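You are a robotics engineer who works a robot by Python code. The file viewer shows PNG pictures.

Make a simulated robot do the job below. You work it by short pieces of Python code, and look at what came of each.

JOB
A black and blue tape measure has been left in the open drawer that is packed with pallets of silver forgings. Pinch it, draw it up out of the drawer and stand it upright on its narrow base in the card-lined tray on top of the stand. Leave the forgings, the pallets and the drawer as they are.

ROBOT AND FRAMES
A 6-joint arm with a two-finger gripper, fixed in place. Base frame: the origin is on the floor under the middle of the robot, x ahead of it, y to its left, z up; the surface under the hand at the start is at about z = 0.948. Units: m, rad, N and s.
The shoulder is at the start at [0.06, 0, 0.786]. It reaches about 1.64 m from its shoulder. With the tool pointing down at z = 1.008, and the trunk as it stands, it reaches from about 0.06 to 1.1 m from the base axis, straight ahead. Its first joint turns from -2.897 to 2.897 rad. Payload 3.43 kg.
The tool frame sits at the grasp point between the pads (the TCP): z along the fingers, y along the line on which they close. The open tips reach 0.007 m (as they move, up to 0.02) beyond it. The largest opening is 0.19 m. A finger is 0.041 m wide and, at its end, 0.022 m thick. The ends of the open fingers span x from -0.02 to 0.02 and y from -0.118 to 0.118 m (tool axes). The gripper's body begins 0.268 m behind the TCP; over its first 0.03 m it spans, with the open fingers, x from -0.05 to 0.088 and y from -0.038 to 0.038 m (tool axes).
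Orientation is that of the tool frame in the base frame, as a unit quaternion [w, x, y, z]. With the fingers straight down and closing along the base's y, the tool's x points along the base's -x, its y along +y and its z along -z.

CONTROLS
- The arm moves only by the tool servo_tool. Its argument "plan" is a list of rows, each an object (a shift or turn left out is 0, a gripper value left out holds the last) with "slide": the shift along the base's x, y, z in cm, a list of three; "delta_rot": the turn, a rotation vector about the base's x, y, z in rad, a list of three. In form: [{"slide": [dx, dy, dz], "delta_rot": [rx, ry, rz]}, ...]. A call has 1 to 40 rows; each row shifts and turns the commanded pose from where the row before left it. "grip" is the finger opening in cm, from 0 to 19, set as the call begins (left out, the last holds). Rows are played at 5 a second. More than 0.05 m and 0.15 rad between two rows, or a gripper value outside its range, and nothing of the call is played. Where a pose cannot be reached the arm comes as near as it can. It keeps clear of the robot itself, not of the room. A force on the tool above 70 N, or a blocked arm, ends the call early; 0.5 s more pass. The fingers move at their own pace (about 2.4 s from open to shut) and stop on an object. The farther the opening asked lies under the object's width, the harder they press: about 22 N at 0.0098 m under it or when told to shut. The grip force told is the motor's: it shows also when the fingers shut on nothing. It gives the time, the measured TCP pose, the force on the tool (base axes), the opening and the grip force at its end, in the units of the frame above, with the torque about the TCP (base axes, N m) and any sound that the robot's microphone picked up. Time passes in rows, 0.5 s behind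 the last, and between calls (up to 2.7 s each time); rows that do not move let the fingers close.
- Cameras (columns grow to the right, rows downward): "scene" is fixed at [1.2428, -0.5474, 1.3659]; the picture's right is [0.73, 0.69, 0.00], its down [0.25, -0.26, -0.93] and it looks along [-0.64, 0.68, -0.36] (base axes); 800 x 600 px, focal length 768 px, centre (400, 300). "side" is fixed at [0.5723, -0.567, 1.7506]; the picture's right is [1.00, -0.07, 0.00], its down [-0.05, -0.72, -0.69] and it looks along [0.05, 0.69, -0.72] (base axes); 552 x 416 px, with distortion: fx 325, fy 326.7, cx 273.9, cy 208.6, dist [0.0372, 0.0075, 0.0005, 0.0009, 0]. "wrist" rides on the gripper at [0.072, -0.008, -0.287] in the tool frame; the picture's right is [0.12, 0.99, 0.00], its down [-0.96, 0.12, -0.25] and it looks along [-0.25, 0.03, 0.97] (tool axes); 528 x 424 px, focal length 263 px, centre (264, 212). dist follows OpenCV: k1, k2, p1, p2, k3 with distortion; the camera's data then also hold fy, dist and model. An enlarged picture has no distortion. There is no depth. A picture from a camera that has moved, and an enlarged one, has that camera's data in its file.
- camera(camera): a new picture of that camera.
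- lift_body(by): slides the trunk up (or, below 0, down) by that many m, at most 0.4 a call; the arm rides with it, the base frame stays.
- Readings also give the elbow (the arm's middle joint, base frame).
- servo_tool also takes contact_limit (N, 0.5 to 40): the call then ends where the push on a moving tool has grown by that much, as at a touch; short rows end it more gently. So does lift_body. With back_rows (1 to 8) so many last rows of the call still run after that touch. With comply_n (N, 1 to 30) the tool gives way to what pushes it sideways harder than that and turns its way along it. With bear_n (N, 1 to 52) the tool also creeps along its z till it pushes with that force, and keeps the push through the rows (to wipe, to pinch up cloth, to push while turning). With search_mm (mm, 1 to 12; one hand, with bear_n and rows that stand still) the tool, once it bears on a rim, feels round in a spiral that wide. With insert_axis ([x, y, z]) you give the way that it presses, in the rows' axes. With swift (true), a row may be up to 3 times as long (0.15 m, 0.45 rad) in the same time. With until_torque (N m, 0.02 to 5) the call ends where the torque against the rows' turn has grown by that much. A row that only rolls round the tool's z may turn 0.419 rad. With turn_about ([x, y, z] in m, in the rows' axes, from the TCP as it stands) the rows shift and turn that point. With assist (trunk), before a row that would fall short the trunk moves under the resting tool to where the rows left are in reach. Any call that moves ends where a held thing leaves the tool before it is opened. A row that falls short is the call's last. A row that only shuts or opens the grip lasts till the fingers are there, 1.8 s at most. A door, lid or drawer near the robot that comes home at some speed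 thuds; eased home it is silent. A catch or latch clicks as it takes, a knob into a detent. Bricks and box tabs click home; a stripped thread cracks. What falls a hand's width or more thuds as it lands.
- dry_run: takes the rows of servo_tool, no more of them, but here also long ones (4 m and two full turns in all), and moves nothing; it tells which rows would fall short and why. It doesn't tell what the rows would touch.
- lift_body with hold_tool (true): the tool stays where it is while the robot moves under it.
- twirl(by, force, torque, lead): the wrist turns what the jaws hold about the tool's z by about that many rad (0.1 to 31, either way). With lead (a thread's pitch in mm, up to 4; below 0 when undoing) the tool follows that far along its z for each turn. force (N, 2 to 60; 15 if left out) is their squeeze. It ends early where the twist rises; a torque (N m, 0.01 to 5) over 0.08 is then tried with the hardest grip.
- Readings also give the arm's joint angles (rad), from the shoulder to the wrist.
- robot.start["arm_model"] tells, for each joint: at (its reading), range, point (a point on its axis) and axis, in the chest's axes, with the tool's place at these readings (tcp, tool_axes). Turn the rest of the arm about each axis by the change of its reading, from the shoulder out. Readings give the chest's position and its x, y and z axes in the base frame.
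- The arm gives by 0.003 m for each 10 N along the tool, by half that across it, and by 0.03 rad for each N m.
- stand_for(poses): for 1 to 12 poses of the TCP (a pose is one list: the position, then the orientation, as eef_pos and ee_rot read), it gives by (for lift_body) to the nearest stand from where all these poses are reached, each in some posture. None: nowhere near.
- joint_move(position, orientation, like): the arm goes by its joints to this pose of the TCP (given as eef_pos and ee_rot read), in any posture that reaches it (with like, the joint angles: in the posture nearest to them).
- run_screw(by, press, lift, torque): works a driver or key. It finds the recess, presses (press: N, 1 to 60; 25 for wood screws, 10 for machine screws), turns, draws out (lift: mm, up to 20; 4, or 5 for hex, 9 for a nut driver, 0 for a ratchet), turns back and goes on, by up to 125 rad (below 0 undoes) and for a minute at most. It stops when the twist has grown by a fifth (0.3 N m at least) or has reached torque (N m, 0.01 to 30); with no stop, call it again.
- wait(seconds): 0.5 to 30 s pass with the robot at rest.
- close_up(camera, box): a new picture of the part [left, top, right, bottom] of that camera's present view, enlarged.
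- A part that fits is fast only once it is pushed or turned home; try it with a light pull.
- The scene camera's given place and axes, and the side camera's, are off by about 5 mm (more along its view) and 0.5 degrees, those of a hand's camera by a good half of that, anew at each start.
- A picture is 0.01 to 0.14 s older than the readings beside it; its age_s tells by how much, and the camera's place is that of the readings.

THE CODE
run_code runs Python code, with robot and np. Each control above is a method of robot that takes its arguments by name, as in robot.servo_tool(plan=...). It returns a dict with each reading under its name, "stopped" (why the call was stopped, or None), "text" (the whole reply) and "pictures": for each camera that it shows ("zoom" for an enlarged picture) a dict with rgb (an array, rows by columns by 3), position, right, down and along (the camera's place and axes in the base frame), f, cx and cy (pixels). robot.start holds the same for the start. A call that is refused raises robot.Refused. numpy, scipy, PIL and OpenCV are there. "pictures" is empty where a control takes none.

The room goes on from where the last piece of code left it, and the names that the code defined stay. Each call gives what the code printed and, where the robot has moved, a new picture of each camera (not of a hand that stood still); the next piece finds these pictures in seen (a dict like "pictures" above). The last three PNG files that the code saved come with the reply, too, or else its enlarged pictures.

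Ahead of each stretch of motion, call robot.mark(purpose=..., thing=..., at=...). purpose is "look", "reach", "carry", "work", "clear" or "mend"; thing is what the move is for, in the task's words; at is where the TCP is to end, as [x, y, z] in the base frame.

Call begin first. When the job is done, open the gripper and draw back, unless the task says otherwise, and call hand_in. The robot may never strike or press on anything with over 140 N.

Request:
begin()

```text
The code runs in /workdir/runs/start0.
time_s: 0.0
eef_pos: [0.7052, 0.1631, 1.1814]
ee_rot: [0.0, 0.0, 1.0, 0.0]
wrist_force: [-0.3, -0.4, 0.2]
wrist_torque: [0.01, 0.0, -0.04]
gripper_width: 0.1899
gripper_force: 0.1
joint angles: [-0.248, 0.168, 0.0, 1.26, 0.0, 1.714, 0.248]
elbow: [0.2209, 0.0395, 1.4747]
trunk travel left (down, up): [-0.161, 0.079]
chest position: [-0.0003, 0.0003, 0.787]
chest axes: [[1.0, -0.0002, -0.0001], [0.0002, 1.0, -0.0001], [0.0001, 0.0001, 1.0]]
at 0 s; pictures: scene, wrist, side
```

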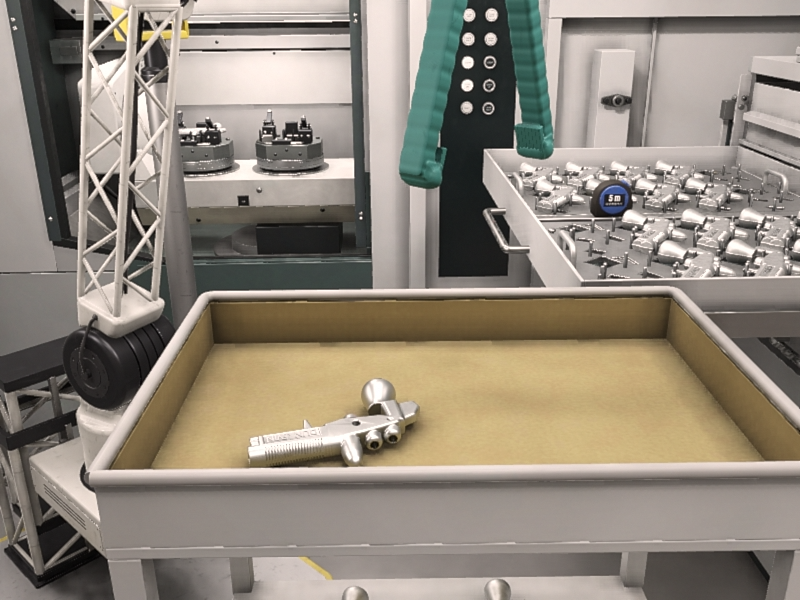

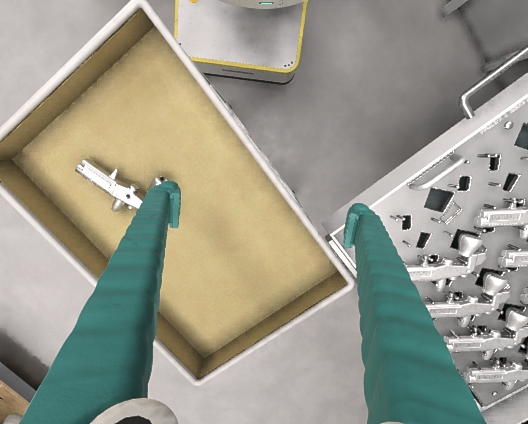

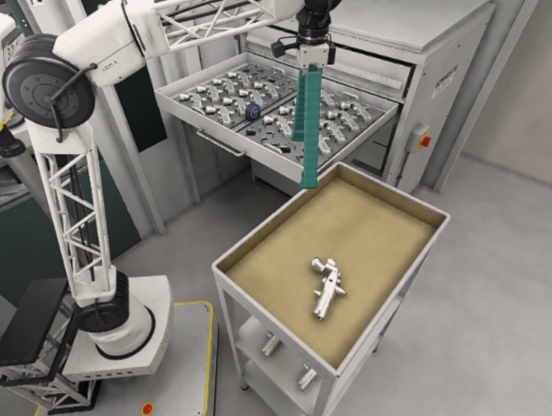

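```python
print(robot.start.keys())
print(robot.start["arm_model"])
for k,v in robot.start['pictures'].items():
    print(k,{a:b for a,b in v.items() if a!='rgb'})
z1=robot.close_up(camera="scene",box=[560,160,680,250])
z2=robot.close_up(camera="side",box=[215,85,295,145])
for z in (z1,z2):
    print(z['text']); print({a:b for a,b in z['pictures']['zoom'].items() if a!='rgb'}, z['pictures']['zoom']['rgb'].shape)
```

```text
dict_keys(['stopped', 'text', 'time_s', 'eef_pos', 'ee_rot', 'wrist_force', 'wrist_torque', 'gripper_width', 'gripper_force', 'joint angles', 'elbow', 'trunk travel left (down, up)', 'chest position', 'chest axes', 'pictures', 'arm_model'])
{'at': [-0.24731, 0.16703, 0.0, 1.2603, 0.0, 1.71426, 0.24766], 'range': [[-2.86234, 2.86234], [-1.46608, 2.05949], [0.0, 0.0], [0.03491, 2.56563], [-2.86234, 2.86234], [-2.00713, 2.00713], [-3.00197, 3.00197]], 'point': [[0.06, -0.0001, -0.2143], [0.06, -0.0001, 0.0001], [0.0942, 0.0085, 0.2094], [0.2195, 0.0401, 0.69], [0.3702, 0.0782, 0.7605], [0.7046, 0.1626, 0.8104], [0.7046, 0.1626, 0.7404]], 'axis': [[0.0001, 0.0001, -1.0], [-0.2448, 0.9696, 0.0001], [0.0, 0.0, 0.0], [-0.2448, 0.9696, 0.0001], [0.9596, 0.2423, 0.1431], [-0.2448, 0.9696, 0.0], [0.0001, 0.0001, -1.0]], 'slides': [False, False, False, False, False, False, False], 'tcp': [0.7046, 0.1626, 0.3954], 'tool_axes': [[-1.0, 0.0003, -0.0001], [0.0003, 1.0, 0.0001], [0.0001, 0.0001, -1.0]]}
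scene {'position': array([ 1.2428, -0.5474,  1.3659]), 'right': array([0.7283, 0.6852, 0.    ]), 'down': array([ 0.2479, -0.2635, -0.9323]), 'along': array([-0.6388,  0.679 , -0.3618]), 'f': 768.3, 'cx': 400.0, 'cy': 300.0, 'age_s': 0.046}
wrist {'position': array([0.6333, 0.1542, 1.4706]), 'right': array([-1.186e-01,  9.929e-01,  5.000e-04]), 'down': array([0.9625, 0.1149, 0.2455]), 'along': array([ 0.2437,  0.0296, -0.9694]), 'f': 262.9, 'cx': 264.0, 'cy': 212.0, 'age_s': 0.038}
side {'position': array([ 0.5723, -0.567 ,  1.7506]), 'right': array([ 0.9974, -0.0718,  0.    ]), 'down': array([-0.0516, -0.7174, -0.6947]), 'along': array([ 0.0499,  0.6929, -0.7193]), 'f': 325.0, 'cx': 273.9, 'cy': 208.6, 'fy': 326.7, 'dist': array([0.0372, 0.0075, 0.0005, 0.0009, 0.    ]), 'model': 'radial', 'age_s': 0.046}
6.67 times; it has an f, cx and cy of its own
{'position': array([ 1.2428, -0.5474,  1.3659]), 'right': array([0.7283, 0.6852, 0.    ]), 'down': array([ 0.2479, -0.2635, -0.9323]), 'along': array([-0.6388,  0.679 , -0.3618]), 'f': 5122.3, 'cx': -1066.7, 'cy': 933.3, 'age_s': 0.046} (600, 800, 3)
6.92 times; it has an f, cx and cy of its own
{'position': array([ 0.5723, -0.567 ,  1.7506]), 'right': array([ 0.9974, -0.0718,  0.    ]), 'down': array([-0.0516, -0.7174, -0.6947]), 'along': array([ 0.0499,  0.6929, -0.7193]), 'f': 2248.4, 'cx': 406.4, 'cy': 850.1, 'age_s': 0.046} (417, 552, 3)
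at 0 s; pictures: 002_zoom.png, 003_zoom.png
```

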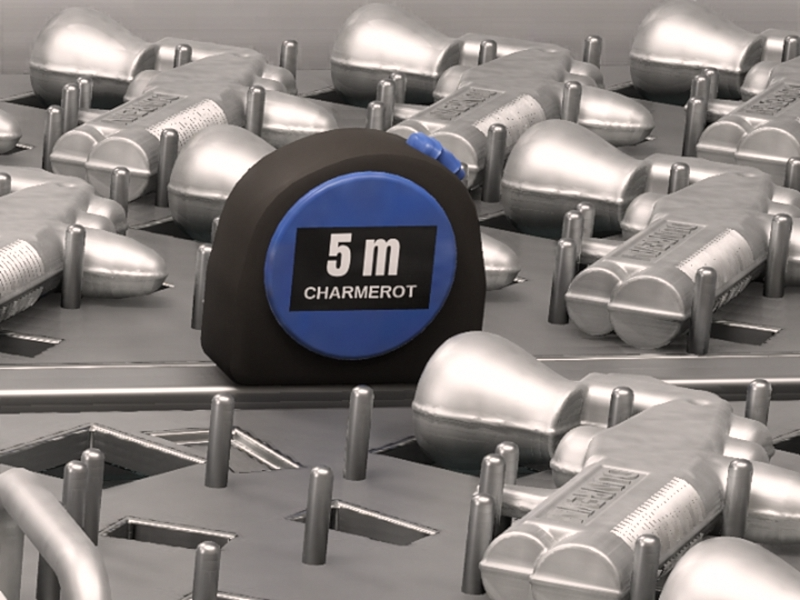

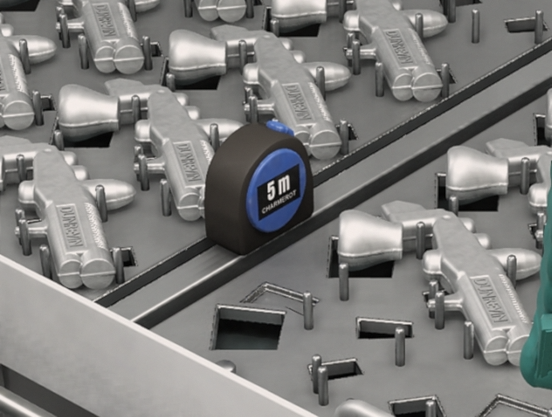

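```python
import cv2
from PIL import Image
from scipy.spatial.transform import Rotation as Rot
def ray(c,u,v):
    if 'dist' in c:
        K=np.array([[c['f'],0,c['cx']],[0,c['fy'],c['cy']],[0,0,1]])
        x,y=cv2.undistortPoints(np.array([[[u,v]]],float),K,np.array(c['dist']))[0,0]
    else:
        x=(u-c['cx'])/c['f']; y=(v-c['cy'])/c['f']
    d=x*np.array(c['right'])+y*np.array(c['down'])+np.array(c['along'])
    return np.array(c['position']),d/np.linalg.norm(d)
def tri(*obs):
    A=np.zeros((3,3));b=np.zeros(3);rs=[ray(*o) for o in obs]
    for p,d in rs:
        M=np.eye(3)-np.outer(d,d);A+=M;b+=M@p
    X=np.linalg.solve(A,b)
    return X,[float(np.linalg.norm(np.cross(X-p,d))) for p,d in rs]
def onz(c,u,v,z):
    p,d=ray(c,u,v);return p+d*(z-p[2])/d[2]
def proj(c,X):
    r=np.array(X)-c['position'];x=r@c['right']/(r@c['along']);y=r@c['down']/(r@c['along'])
    if 'dist' in c:
        k1,k2,p1,p2,k3=c['dist'];r2=x*x+y*y;s=1+k1*r2+k2*r2*r2
        x,y=x*s+2*p1*x*y+p2*(r2+2*x*x),y*s+p1*(r2+2*y*y)+2*p2*x*y
        return np.array([c['cx']+c['f']*x,c['cy']+c['fy']*y])
    return np.array([c['cx']+c['f']*x,c['cy']+c['f']*y])
np.set_printoptions(precision=4,suppress=True)
Z1=z1['pictures']['zoom'];Z2=z2['pictures']['zoom']
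S0=robot.start['pictures']
print('label centre',tri((Z1,363,267),(Z2,279,191)))
print('label TL',tri((Z1,297,228),(Z2,257,187)))
print('label TR',tri((Z1,437,225),(Z2,300,163)))
print('label BL',tri((Z1,290,311),(Z2,260,219)))
print('label BR',tri((Z1,429,309),(Z2,301,195)))
print('button',tri((Z1,425,143),(Z2,275,125)))
# tray
sc,sd,wr=S0['scene'],S0['side'],S0['wrist']
print('tray rim A',tri((sc,205,293),(sd,214,266),(wr,140,-3)))
print('tray rim B',tri((sc,675,290),(sd,338,162),(wr,353,283)))
print('tray rim C',tri((sc,92,478),(sd,335,376)))
print('tray rim D',tri((sd,449,217),(wr,197,382)))
print('floor A',tri((sc,214,344),(wr,156,27)))
print('floor B',tri((sc,666,339),(sd,337,178),(wr,335,270)))
print('floor D',tri((sd,436,229),(wr,204,355)))
for k in S0: Image.fromarray(S0[k]['rgb']).resize((S0[k]['rgb'].shape[1]*2,S0[k]['rgb'].shape[0]*2),Image.LANCZOS).save(f's0_{k}.png')
```

```text
label centre (array([0.5863, 0.7162, 1.0259]), [0.0044722068716410435, 0.004472206871641091])
label TL (array([0.5727, 0.7027, 1.0369]), [0.004464114947604476, 0.004464114947604352])
label TR (array([0.6004, 0.7286, 1.0377]), [0.004488429363726149, 0.004488429363725888])
label BL (array([0.5733, 0.7028, 1.0142]), [0.003998854762094631, 0.003998854762094717])
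label BR (array([0.6002, 0.7302, 1.0142]), [0.004145696131865952, 0.004145696131866239])
button (array([0.586 , 0.745 , 1.0554]), [0.004587503599853685, 0.004587503599853704])
tray rim A (array([ 0.4451, -0.056 ,  1.019 ]), [0.005177142873740983, 0.005718977672042579, 0.004311526861726613])
tray rim B (array([0.869 , 0.3535, 1.0217]), [0.005086250849034909, 0.002484577276284043, 0.004807143700671495])
tray rim C (array([ 0.7164, -0.3452,  1.0167]), [0.004704058664444049, 0.004704058664444081])
tray rim D (array([1.1495, 0.0697, 1.0094]), [0.004402755772639814, 0.004402755772639554])
floor A (array([ 0.4572, -0.0554,  0.956 ]), [0.003428016419178618, 0.0034280164191786786])
floor B (array([0.8726, 0.3362, 0.9611]), [0.005155994054181541, 0.002039251065027178, 0.0033159688674952816])
floor D (array([1.1306, 0.0713, 0.9534]), [0.004361143118869704, 0.00436114311886941])
at 0 s; pictures: s0_scene.png, s0_wrist.png, s0_side.png
```

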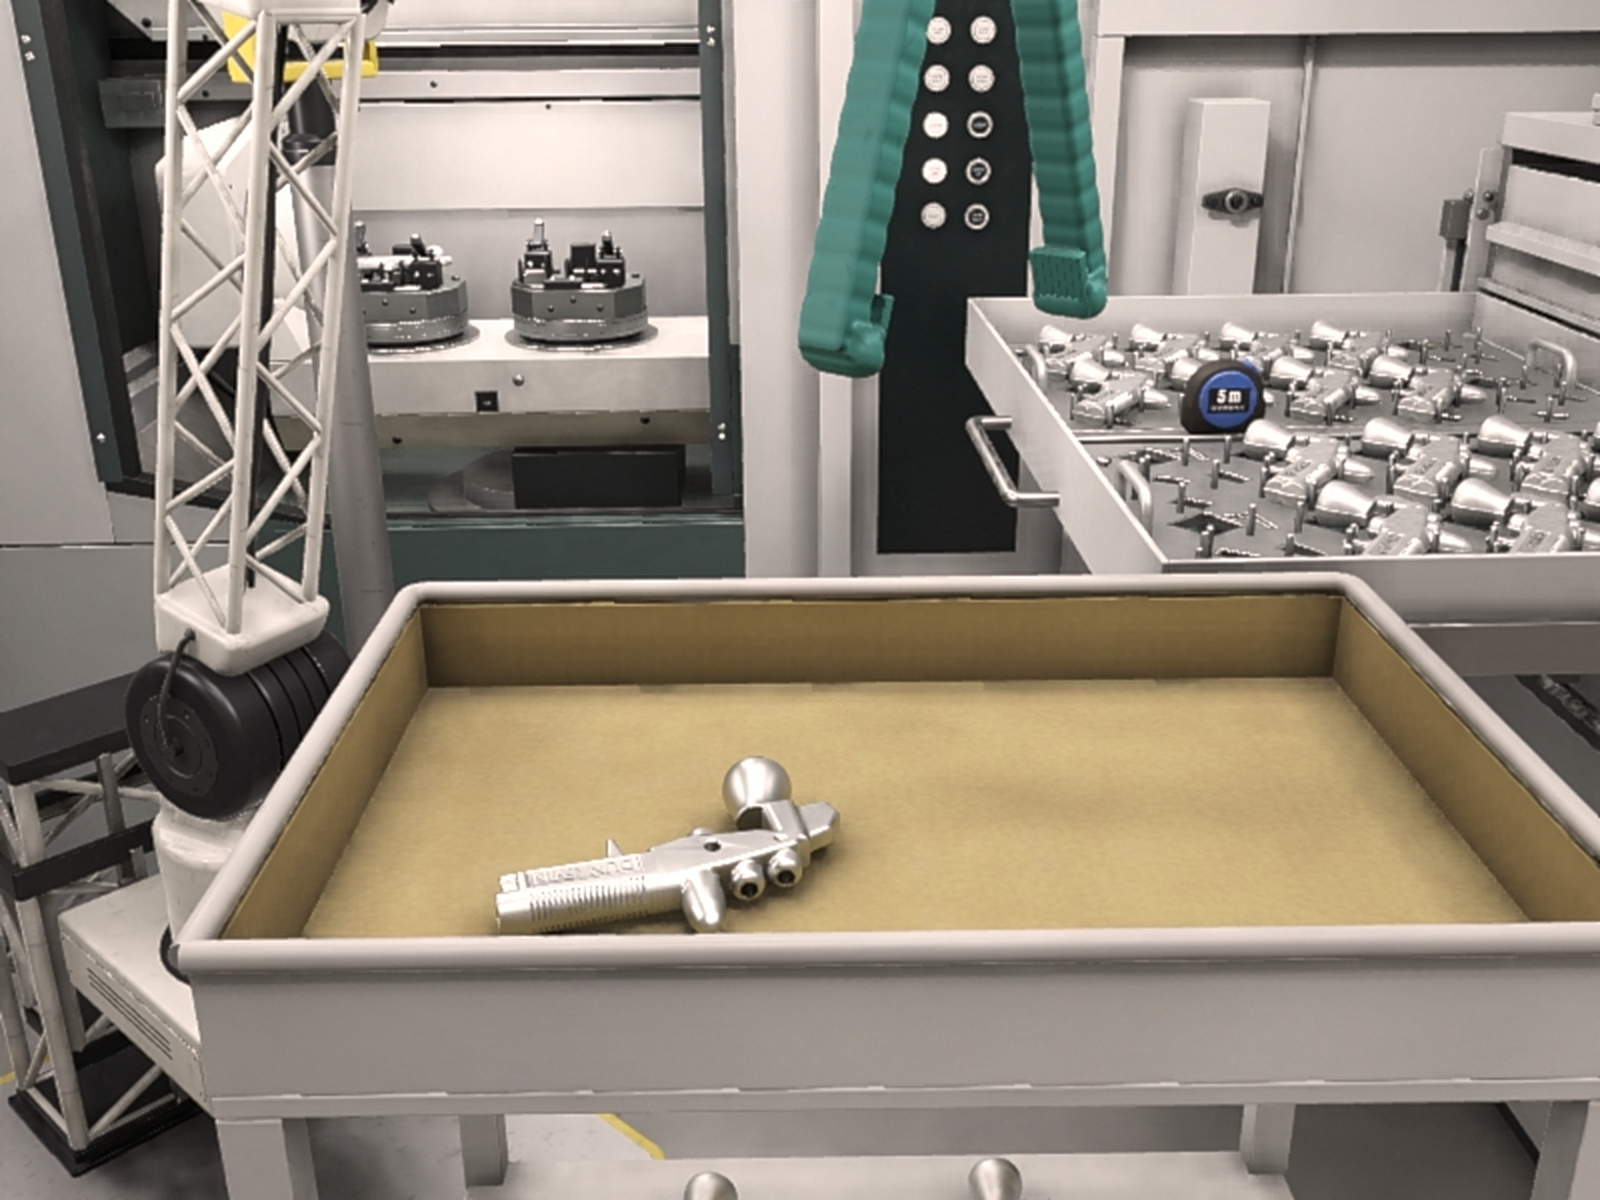

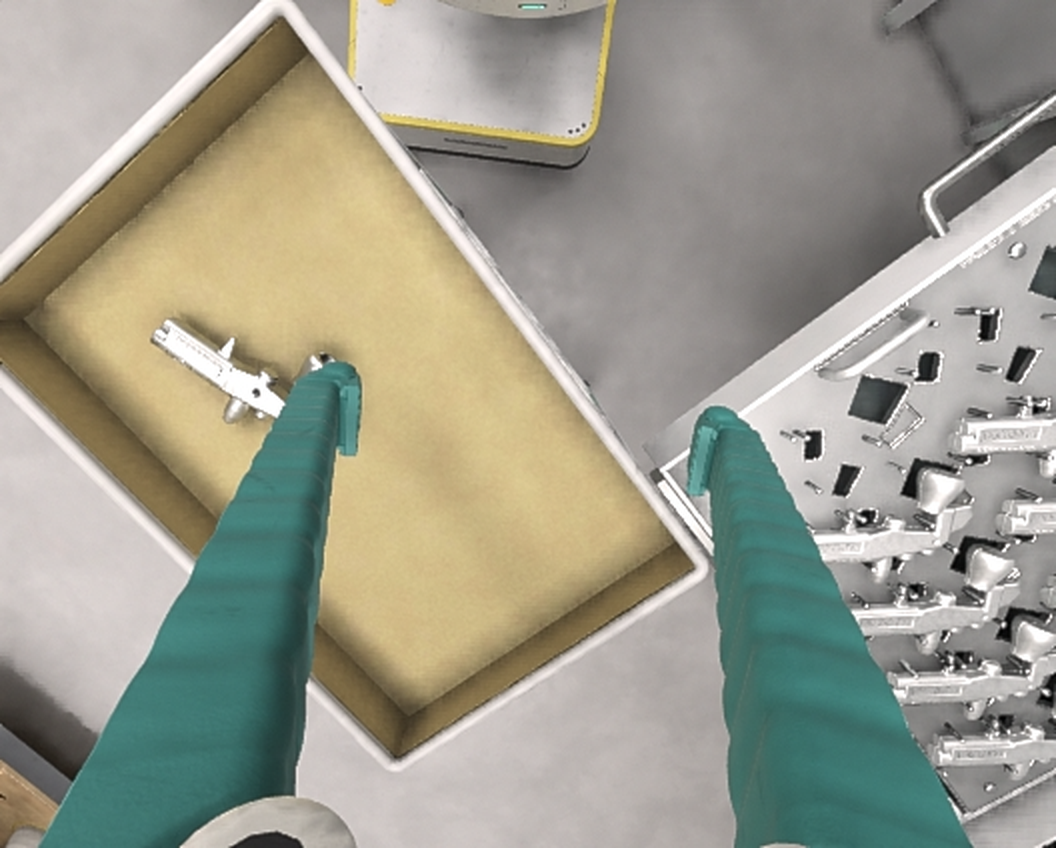

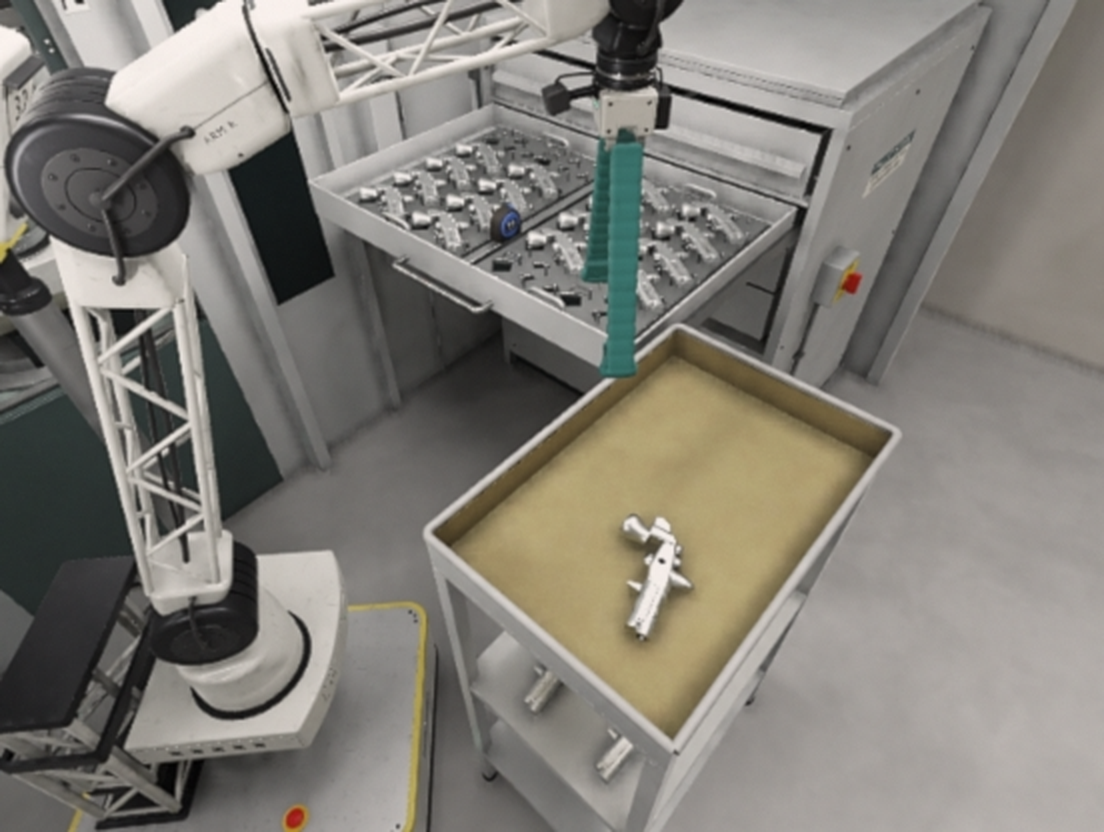

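```python
print('pin1 top',tri((Z1,222,397),(Z2,307,292)))
print('pin1 bot',tri((Z1,216,486),(Z2,309,327)))
print('pin2 top',tri((Z1,363,389),(Z2,343,265)))
print('pin2 bot',tri((Z1,356,478),(Z2,345,298)))
print('pin3 top',tri((Z1,321,469),(Z2,400,329)))
print('pin3 bot',tri((Z1,314,563),(Z2,401,364)))
print('knob near',tri((Z1,480,397),(Z2,358,237)))
print('tape bottom left near',tri((Z1,238,385),(Z2,246,254)))
print('drawer corner far-left',tri((sc,484,149),(sd,155,91)))
print('drawer corner far-back',tri((sc,738,146),(sd,247,51.5)))
print('drawer corner near',tri((sc,582,281),(wr,326,236)))
def quat(yaw):
    q=(Rot.from_rotvec([0,0,yaw])*Rot.from_quat([0,1,0,0])).as_quat();return [q[3],q[0],q[1],q[2]]
r=robot.dry_run(plan=[{"slide":[-13,56.5,-3],"delta_rot":[0,0,0.775]},{"slide":[0,0,-12]},{"slide":[0,0,12]},{"slide":[27,-62,0]},{"slide":[0,0,-17]}])
print(r['text'])
z3=robot.close_up(camera="scene",box=[390,90,570,200])
z4=robot.close_up(camera="side",box=[230,95,276,130])
```

```text
pin1 top (array([0.5993, 0.6223, 1.0108]), [0.003928201188668411, 0.0039282011886683284])
pin1 bot (array([0.5999, 0.6221, 0.9867]), [0.004228864329258947, 0.004228864329258953])
pin2 top (array([0.623 , 0.652 , 1.0109]), [0.0046445632028768655, 0.004644563202877167])
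pin2 bot (array([0.6236, 0.6523, 0.9871]), [0.00435144432998271, 0.004351444329982792])
pin3 top (array([0.6525, 0.5778, 1.0111]), [0.00396251735147923, 0.003962517351479169])
pin3 bot (array([0.6531, 0.5778, 0.9869]), [0.004080741840995271, 0.004080741840995219])
knob near (array([0.6343, 0.6967, 1.0025]), [0.003993855503212745, 0.003993855503212994])
tape bottom left near (array([0.5631, 0.697 , 0.9929]), [0.0036006279229071868, 0.0036006279229068355])
drawer corner far-left (array([0.1261, 0.9265, 1.0342]), [0.00581308243654604, 0.005813082436546411])
drawer corner far-back (array([0.561 , 1.3573, 1.0386]), [0.005548058458284735, 0.005548058458285085])
drawer corner near (array([0.7766, 0.2834, 1.032 ]), [0.003158508392521693, 0.0031585083925213006])
every row is in reach
at 0 s; pictures: scene, wrist, side, 005_zoom.png, 006_zoom.png
```

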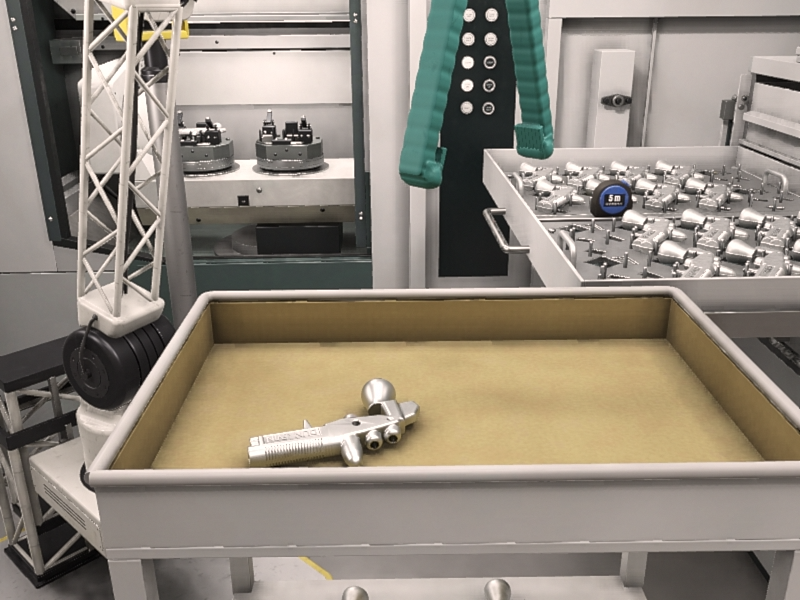

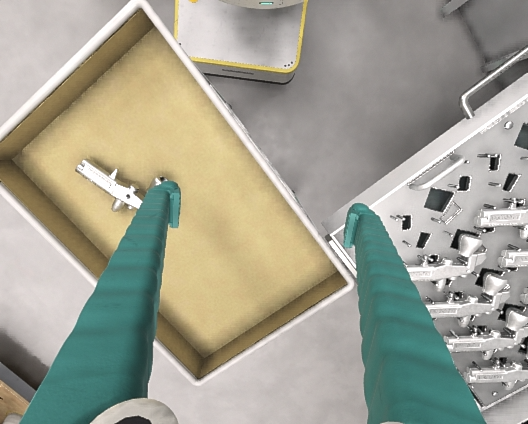

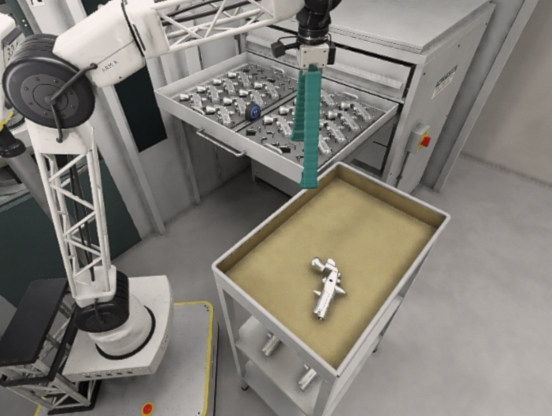

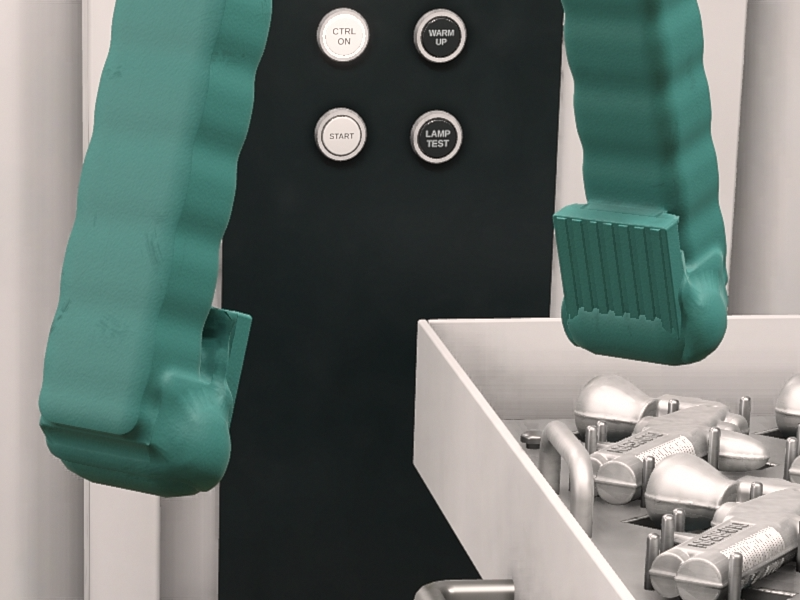

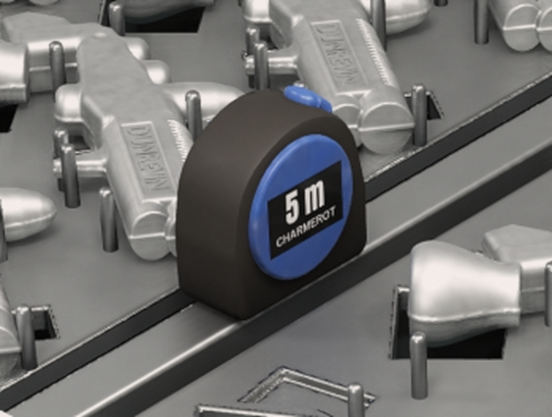

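```python
cmd={'p':np.array(robot.start['eef_pos'],float),'yaw':0.0}
def bez(P,t):
    P=[np.array(p,float) for p in P]
    while len(P)>1: P=[a*(1-t)+b*t for a,b in zip(P[:-1],P[1:])]
    return P[0]
def path_rows(ctrl,dyaw=0.0,n=20,yaw_span=(0,1)):
    ts=np.linspace(0,1,400);pts=np.array([bez(ctrl,t) for t in ts])
    L=np.r_[0,np.cumsum(np.linalg.norm(np.diff(pts,axis=0),axis=1))]
    u=np.linspace(0,1,n+1);s=u*u*(3-2*u)
    Q=np.array([np.interp(s*L[-1],L,pts[:,i]) for i in range(3)]).T
    w=np.clip((s-yaw_span[0])/(yaw_span[1]-yaw_span[0]),0,1)*dyaw
    return [{"slide":[float(x) for x in (Q[i+1]-Q[i])*100],"delta_rot":[0,0,float(w[i+1]-w[i])]} for i in range(n)],Q
tgt=np.array([0.573,0.730,1.115])
rows,Q=path_rows([cmd['p'],[0.66,0.45,1.181],[0.575,0.725,1.19],tgt],0.782,n=22)
print(max(np.linalg.norm(r['slide']) for r in rows))
robot.mark(purpose="reach",thing="black and blue tape measure",at=[float(x) for x in tgt])
r=robot.servo_tool(plan=rows,grip=7.0)
cmd['p']=tgt;cmd['yaw']=0.782
print(r['text'])
zw=robot.close_up(camera="wrist",box=[198,150,330,256])
zs=robot.close_up(camera="scene",box=[520,90,700,225])
zd=robot.close_up(camera="side",box=[205,60,301,132])
```

```text
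4.100421236544075
time_s: 5.0
eef_pos: [0.5716, 0.7286, 1.1126]
ee_rot: [-0.003, -0.381, 0.925, -0.001]
wrist_force: [-0.1, 0.9, -0.7]
wrist_torque: [-0.02, -0.03, -0.02]
gripper_width: 0.0706
gripper_force: 0.1
joint angles: [-0.958, 0.538, 0.0, 0.812, 0.002, 1.796, 0.176]
elbow: [0.2907, 0.3299, 1.3677]
joints allow a turn about the tool's z of: [2.793, -3.142]
trunk travel left (down, up): [-0.161, 0.079]
chest position: [-0.0003, 0.0005, 0.787]
chest axes: [[1.0, 0.0, 0.0], [0.0, 1.0, -0.0003], [0.0, 0.0003, 1.0]]
at 5 s; pictures: scene, wrist, side, 009_zoom.png, 010_zoom.png, 011_zoom.png
```

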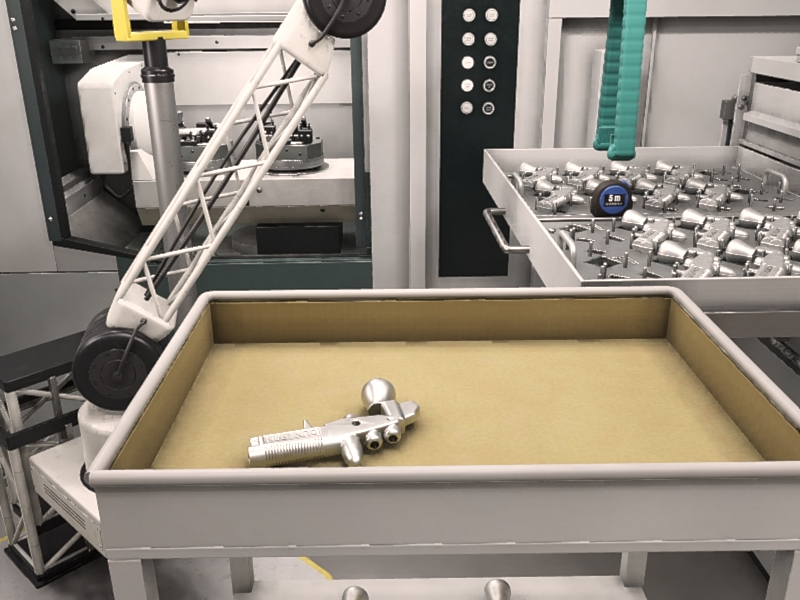

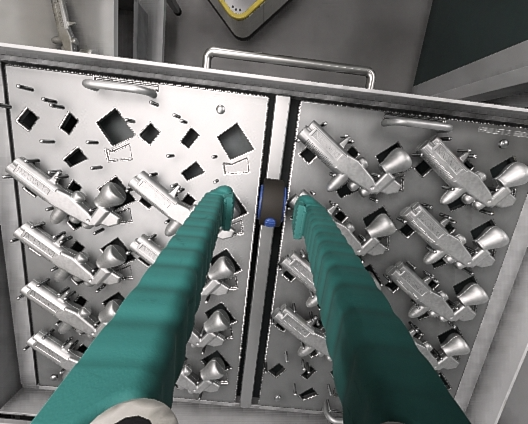

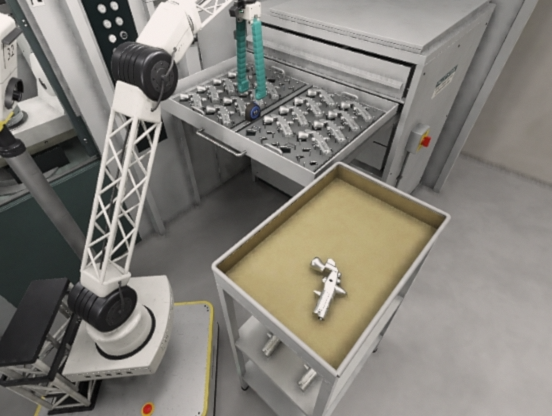

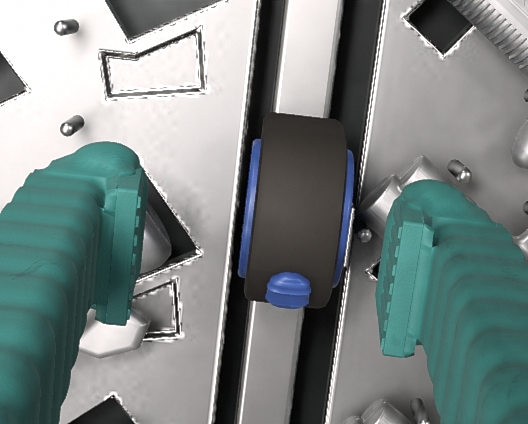

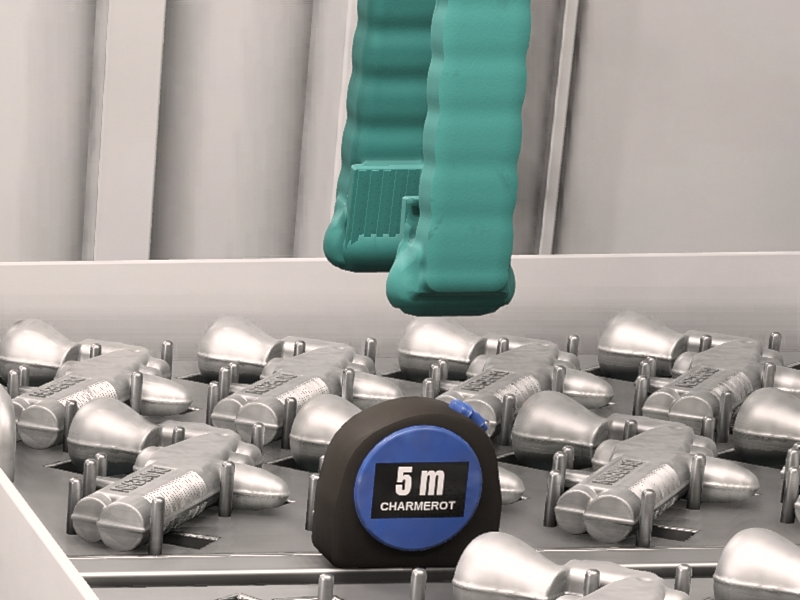

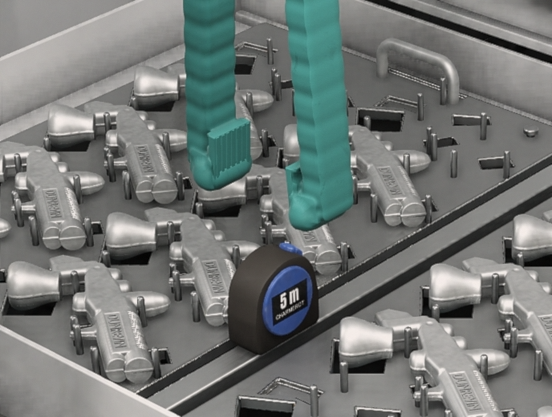

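```python
ZW,ZS,ZD=[z['pictures']['zoom'] for z in (zw,zs,zd)]
print({a:b for a,b in ZW.items() if a!='rgb'})
print(zw.keys())
W1=seen['wrist'];print({a:b for a,b in W1.items() if a!='rgb'})
c=robot.camera(camera='wrist');print(c['text'])
a=np.array([np.cos(.782),np.sin(.782),0]);b=np.array([-a[1],a[0],0])
P0=np.array(r['eef_pos'])
def loc(X): d=np.array(X)-P0; return np.array([d@a,d@b,X[2]])
for nm,(u,v,z) in dict(Ltop=(252,140,1.025),Lbot=(238,277,1.025),Rtop=(353,151,1.025),Rbot=(340,286,1.025),endA1=(264,113,1.025),endA2=(343,120,1.025),endB1=(245,298,1.025),endB2=(328,307,1.025),top1=(255,210,1.058),top2=(343,218,1.058),button=(288,287,1.053)).items():
    print(nm,loc(onz(ZW,u,v,z)))
X,e=tri((ZW,288,283),(Z1,425,143),(Z2,275,125));print('button',loc(X),e)
X,e=tri((ZW,288,283),(Z1,425,143));print('button',loc(X),e)
X,e=tri((ZW,288,283),(Z2,275,125));print('button',loc(X),e)
X,e=tri((ZW,67,129),(Z1,363,389));print('pin2',loc(X),e)
X,e=tri((ZW,67,129),(Z2,343,265));print('pin2',loc(X),e)
# pad corners
X,e=tri((ZS,354,168),(ZD,213,135));print('far pad top corner a-',loc(X),e)
X,e=tri((ZS,354,168),(ZW,405,222));print('far pad top corner a-',loc(X),e)
X,e=tri((ZD,213,135),(ZW,405,222));print('far pad top corner a-',loc(X),e)
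X,e=tri((ZD,250,120),(ZW,386,357));print('far pad top corner a+',loc(X),e)
X,e=tri((ZS,350,238),(ZD,216,175));print('far pad bottom corner a-',loc(X),e)
for nm,(u,v) in dict(R1=(405,222),R2=(386,357),L1=(140,178),L2=(127,324)).items(): print(nm,loc(onz(ZW,u,v,1.128)))
for cc in (ZW,ZS,ZD):
    print([proj(cc,P0+s*b*0.0353) for s in (-1,0,1)])
print('label centre',loc(tri((Z1,363,267),(Z2,279,191))[0]))
print('rail',[loc(onz(W1,u,v,0.99)) for u,v in [(283,97),(246,404)]])
```

```text
{'position': array([0.529 , 0.6731, 1.4022]), 'right': array([-0.7838,  0.621 ,  0.0003]), 'down': array([0.6025, 0.7604, 0.2424]), 'along': array([ 0.1503,  0.1902, -0.9702]), 'f': 1051.8, 'cx': 264.0, 'cy': 248.0, 'age_s': 0.038}
dict_keys(['stopped', 'text', '4.00 times; it has an f, cx and cy of its own', 'pictures'])
{'position': array([0.529 , 0.6731, 1.4022]), 'right': array([-0.7838,  0.621 ,  0.0003]), 'down': array([0.6025, 0.7604, 0.2424]), 'along': array([ 0.1503,  0.1902, -0.9702]), 'f': 262.9, 'cx': 264.0, 'cy': 212.0, 'age_s': 0.038}
taken
Ltop [-0.0151 -0.0071  1.025 ]
Lbot [ 0.0364 -0.0064  1.025 ]
Rtop [-0.0154  0.0296  1.025 ]
Rbot [0.0354 0.0318 1.025 ]
endA1 [-0.0253 -0.004   1.025 ]
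endA2 [-0.0261  0.0245  1.025 ]
endB1 [ 0.0442 -0.0028  1.025 ]
endB2 [0.044  0.0285 1.025 ]
top1 [ 0.0034 -0.0036  1.058 ]
top2 [0.0026 0.026  1.058 ]
button [0.0301 0.011  1.053 ]
button [0.0272 0.0098 1.0522] [0.0019230235954665787, 0.004798789346233308, 0.00587630947847253]
button [0.0276 0.0106 1.0569] [1.702221890357539e-05, 1.7022218903826957e-05]
button [0.0306 0.0119 1.0437] [0.000869830648288153, 0.0008698306482881149]
pin2 [-0.0094 -0.0759  1.0106] [0.0005252327463235077, 0.0005252327463235236]
pin2 [-0.0069 -0.0783  0.9962] [0.00027238576769035355, 0.0002723857676904075]
far pad top corner a- [-0.0246  0.0245  1.15  ] [0.00344861151318826, 0.0034486115131884564]
far pad top corner a- [-0.0191  0.0318  1.1518] [0.0012976855594374996, 0.0012976855594376447]
far pad top corner a- [-0.0163  0.034   1.1408] [0.0010936600256762153, 0.00109366002567626]
far pad top corner a+ [0.0213 0.0345 1.1387] [0.0006046052983372334, 0.0006046052983373995]
far pad bottom corner a- [-0.0241  0.0243  1.121 ] [0.004263187981489474, 0.004263187981489303]
R1 [-0.0129  0.0354  1.128 ]
R2 [0.0255 0.0359 1.128 ]
L1 [-0.0164 -0.036   1.128 ]
L2 [ 0.0244 -0.0358  1.128 ]
[array([143.3324, 225.3728]), array([267.4906, 239.773 ]), array([390.7977, 254.0745])]
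[array([441.3574, 293.429 ]), array([415.8837, 277.1726]), array([391.5905, 261.6696])]
[array([302.2464, 194.2947]), array([266.5911, 179.0387]), array([231.7729, 164.1409])]
label centre [ 0.0017 -0.0192  1.0259]
rail [array([-0.1418,  0.01  ,  0.99  ]), array([0.4256, 0.014 , 0.99  ])]
at 5 s; pictures: none, as the robot has not moved
```

```python
def onb(c,u,v,bb):
    p,d=ray(c,u,v);t=(bb-(p-P0)@b)/(d@b);return loc(p+d*t)
print('near tip',onb(ZS,452,316,-0.045))
print('near tip L/R',onb(ZS,387,292,-0.045),onb(ZS,515,290,-0.045))
print('far tip',onb(ZS,375,272,0.042))
print('label c',onb(ZS,419,488,-0.007), onb(Z1,363,267,-0.007))
print('disc top/bot',onb(Z1,365,173,-0.007),onb(Z1,358,360,-0.007))
print('tape bottom',onb(Z1,300,385,-0.003),'top',onb(Z1,365,129,0.02))
print('tape ends',onb(Z1,230,350,-0.003),onb(Z1,485,300,-0.003))
print('forging end top',loc(tri((Z1,648,277),(Z2,331,139))[0]))
print('forging end mid',loc(tri((Z1,648,312),(Z2,333,150))[0]))
print('forging pin',loc(tri((Z1,706,268),(Z2,354,127))[0]))
print('forging plate',onb(Z1,650,262,0.05),onb(Z1,690,222,0.08),onb(Z1,750,170,0.12))
print('near knob top',onb(Z1,480,332,-0.065))
z5=robot.close_up(camera="wrist",box=[232,170,320,240])
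z6=robot.close_up(camera="scene",box=[580,120,690,230])
```

```text
near tip [ 0.0021 -0.045   1.1055]
near tip L/R [-0.0247 -0.045   1.1151] [ 0.026  -0.045   1.1156]
far tip [-0.0046  0.042   1.1071]
label c [ 0.008  -0.007   1.0268] [ 0.0083 -0.007   1.0263]
disc top/bot [ 0.0062 -0.007   1.0526] [ 0.0096 -0.007   1.    ]
tape bottom [-0.0047 -0.003   0.9919] top [0.0134 0.02   1.0589]
tape ends [-0.0253 -0.003   1.002 ] [ 0.0447 -0.003   1.0158]
forging end top [0.0943 0.0206 1.0112]
forging end mid [0.0963 0.0213 1.0014]
forging pin [0.108  0.0127 1.0162]
forging plate [0.1093 0.05   1.0131] [0.1308 0.08   1.0176] [0.1622 0.12   1.0238]
near knob top [ 0.0232 -0.065   1.0229]
at 5 s; pictures: 014_zoom.png, 015_zoom.png
```

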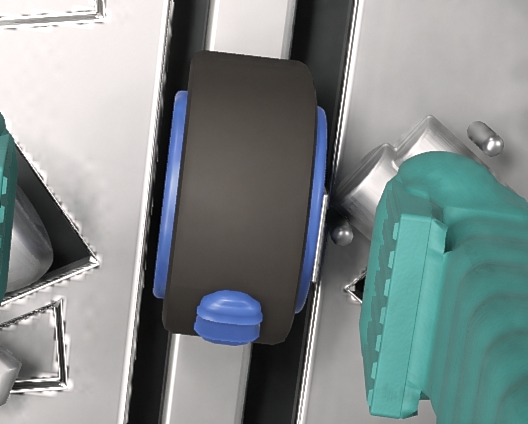

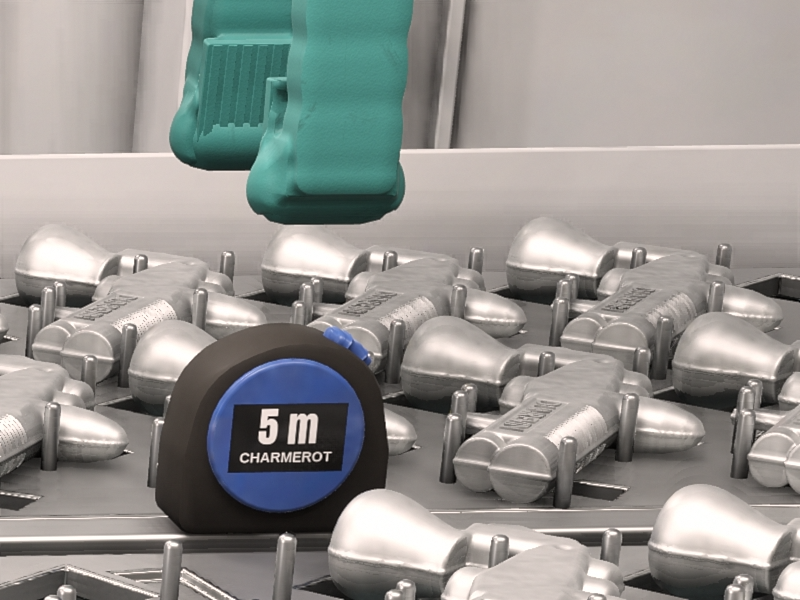

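```python
d=a*0.0075+b*0.012
p0=cmd['p'];tgt=p0+d+[0,0,-0.085]
rows,Q=path_rows([p0,p0+d+[0,0,-0.012],p0+d+[0,0,-0.03],tgt],0.018,n=10,yaw_span=(0,0.5))
robot.mark(purpose="reach",thing="black and blue tape measure",at=[float(x) for x in tgt])
r=robot.servo_tool(plan=rows,grip=6.0,contact_limit=8)
cmd['p']=tgt;cmd['yaw']+=0.018
print(r['text'])
zw=robot.close_up(camera="wrist",box=[208,165,320,255])
zs=robot.close_up(camera="scene",box=[555,145,675,235])
zd=robot.close_up(camera="side",box=[220,85,286,135])
```

```text
time_s: 9.2
eef_pos: [0.5702, 0.743, 1.0297]
ee_rot: [-0.001, -0.388, 0.922, -0.001]
wrist_force: [-0.2, 0.3, -0.4]
wrist_torque: [0.03, 0.0, 0.02]
gripper_width: 0.0601
gripper_force: 0.0
joint angles: [-0.97, 0.52, 0.0, 1.011, 0.0, 1.614, 0.171]
elbow: [0.2819, 0.3236, 1.3766]
joints allow a turn about the tool's z of: [2.793, -3.142]
trunk travel left (down, up): [-0.161, 0.079]
chest position: [-0.0002, 0.0005, 0.787]
chest axes: [[1.0, 0.0, -0.0001], [0.0, 1.0, -0.0004], [0.0001, 0.0004, 1.0]]
at 9 s; pictures: scene, wrist, side, 017_zoom.png, 018_zoom.png, 019_zoom.png
```

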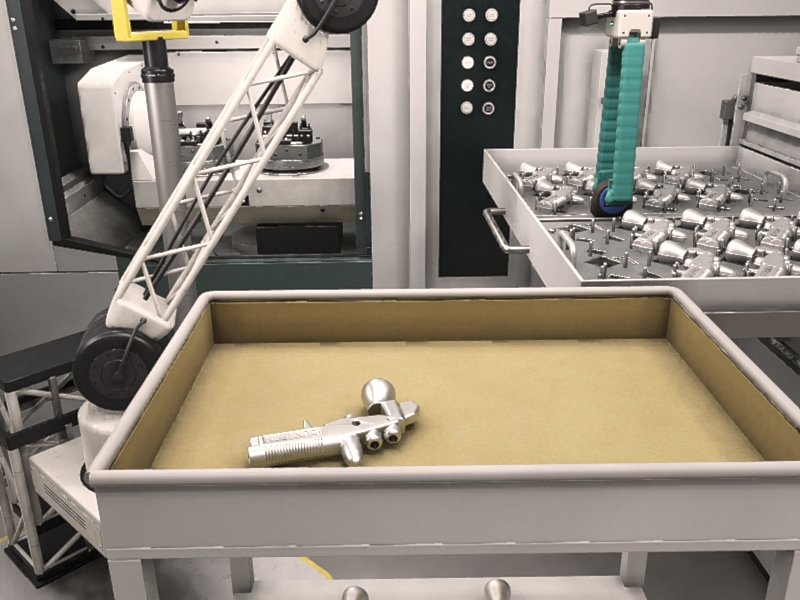

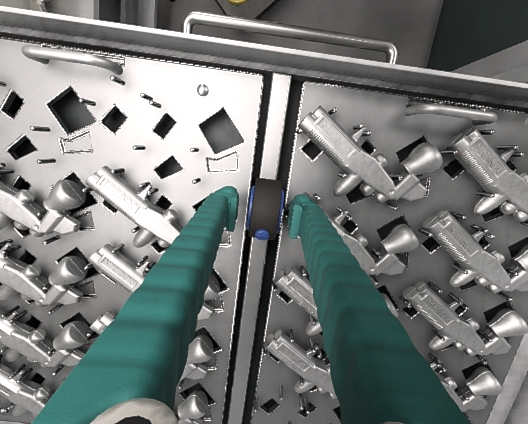

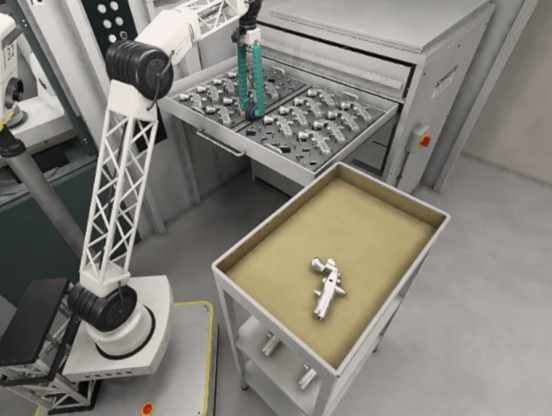

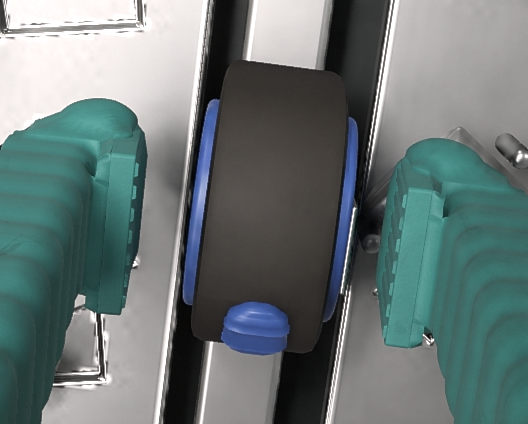

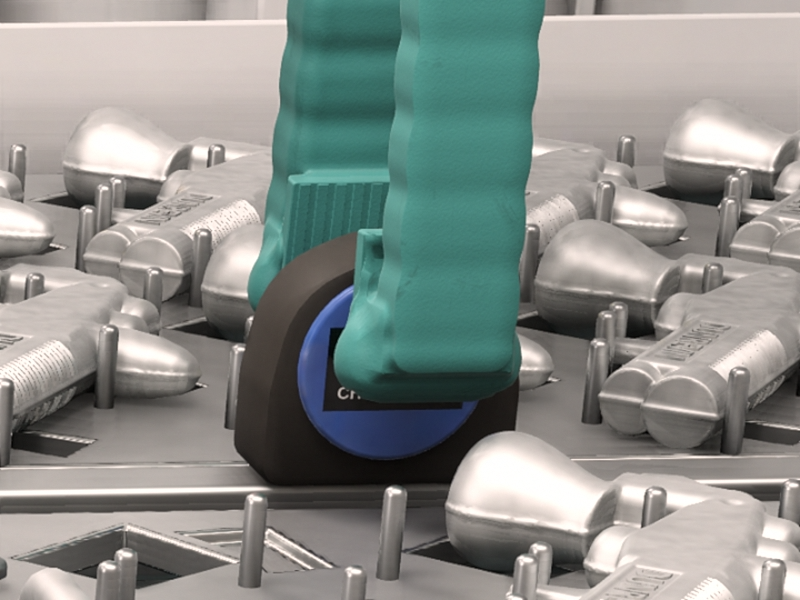

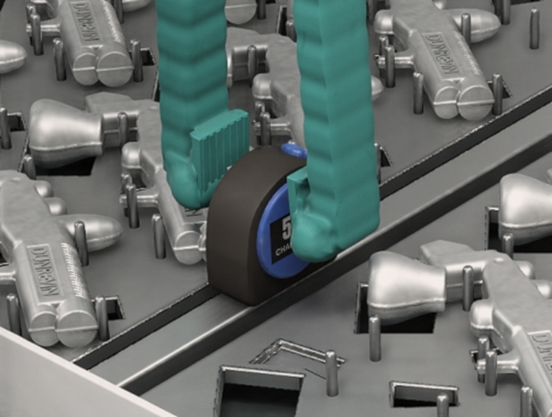

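```python
d=b*0.0017+np.array([0,0,-0.002])
tgt=cmd['p']+d
robot.mark(purpose="reach",thing="black and blue tape measure",at=[float(x) for x in tgt])
r=robot.servo_tool(plan=[{"slide":[float(x) for x in d*100]},{"slide":[0,0,0]},{"slide":[0,0,0]},{"slide":[0,0,0]}],grip=0)
cmd['p']=tgt
print(r['text']);rg=r
zw=robot.close_up(camera="wrist",box=[208,165,320,255])
zs=robot.close_up(camera="scene",box=[555,145,675,235])
zd=robot.close_up(camera="side",box=[220,85,286,135])
```

```text
time_s: 10.3
eef_pos: [0.5668, 0.7444, 1.0292]
ee_rot: [-0.001, -0.389, 0.921, -0.001]
wrist_force: [-1.1, -0.3, 1.5]
mean force: [-0.18, -0.35, 0.57]
wrist_torque: [0.01, 0.0, -0.01]
gripper_width: 0.0321
gripper_force: 21.5
joint angles: [-0.972, 0.52, 0.0, 1.011, 0.0, 1.614, 0.173]
elbow: [0.281, 0.3231, 1.3781]
joints allow a turn about the tool's z of: [2.793, -3.142]
trunk travel left (down, up): [-0.161, 0.079]
chest position: [-0.0003, 0.0004, 0.787]
chest axes: [[1.0, 0.0, 0.0], [0.0, 1.0, -0.0003], [0.0, 0.0003, 1.0]]
at 10 s; pictures: scene, wrist, side, 022_zoom.png, 023_zoom.png, 024_zoom.png
```

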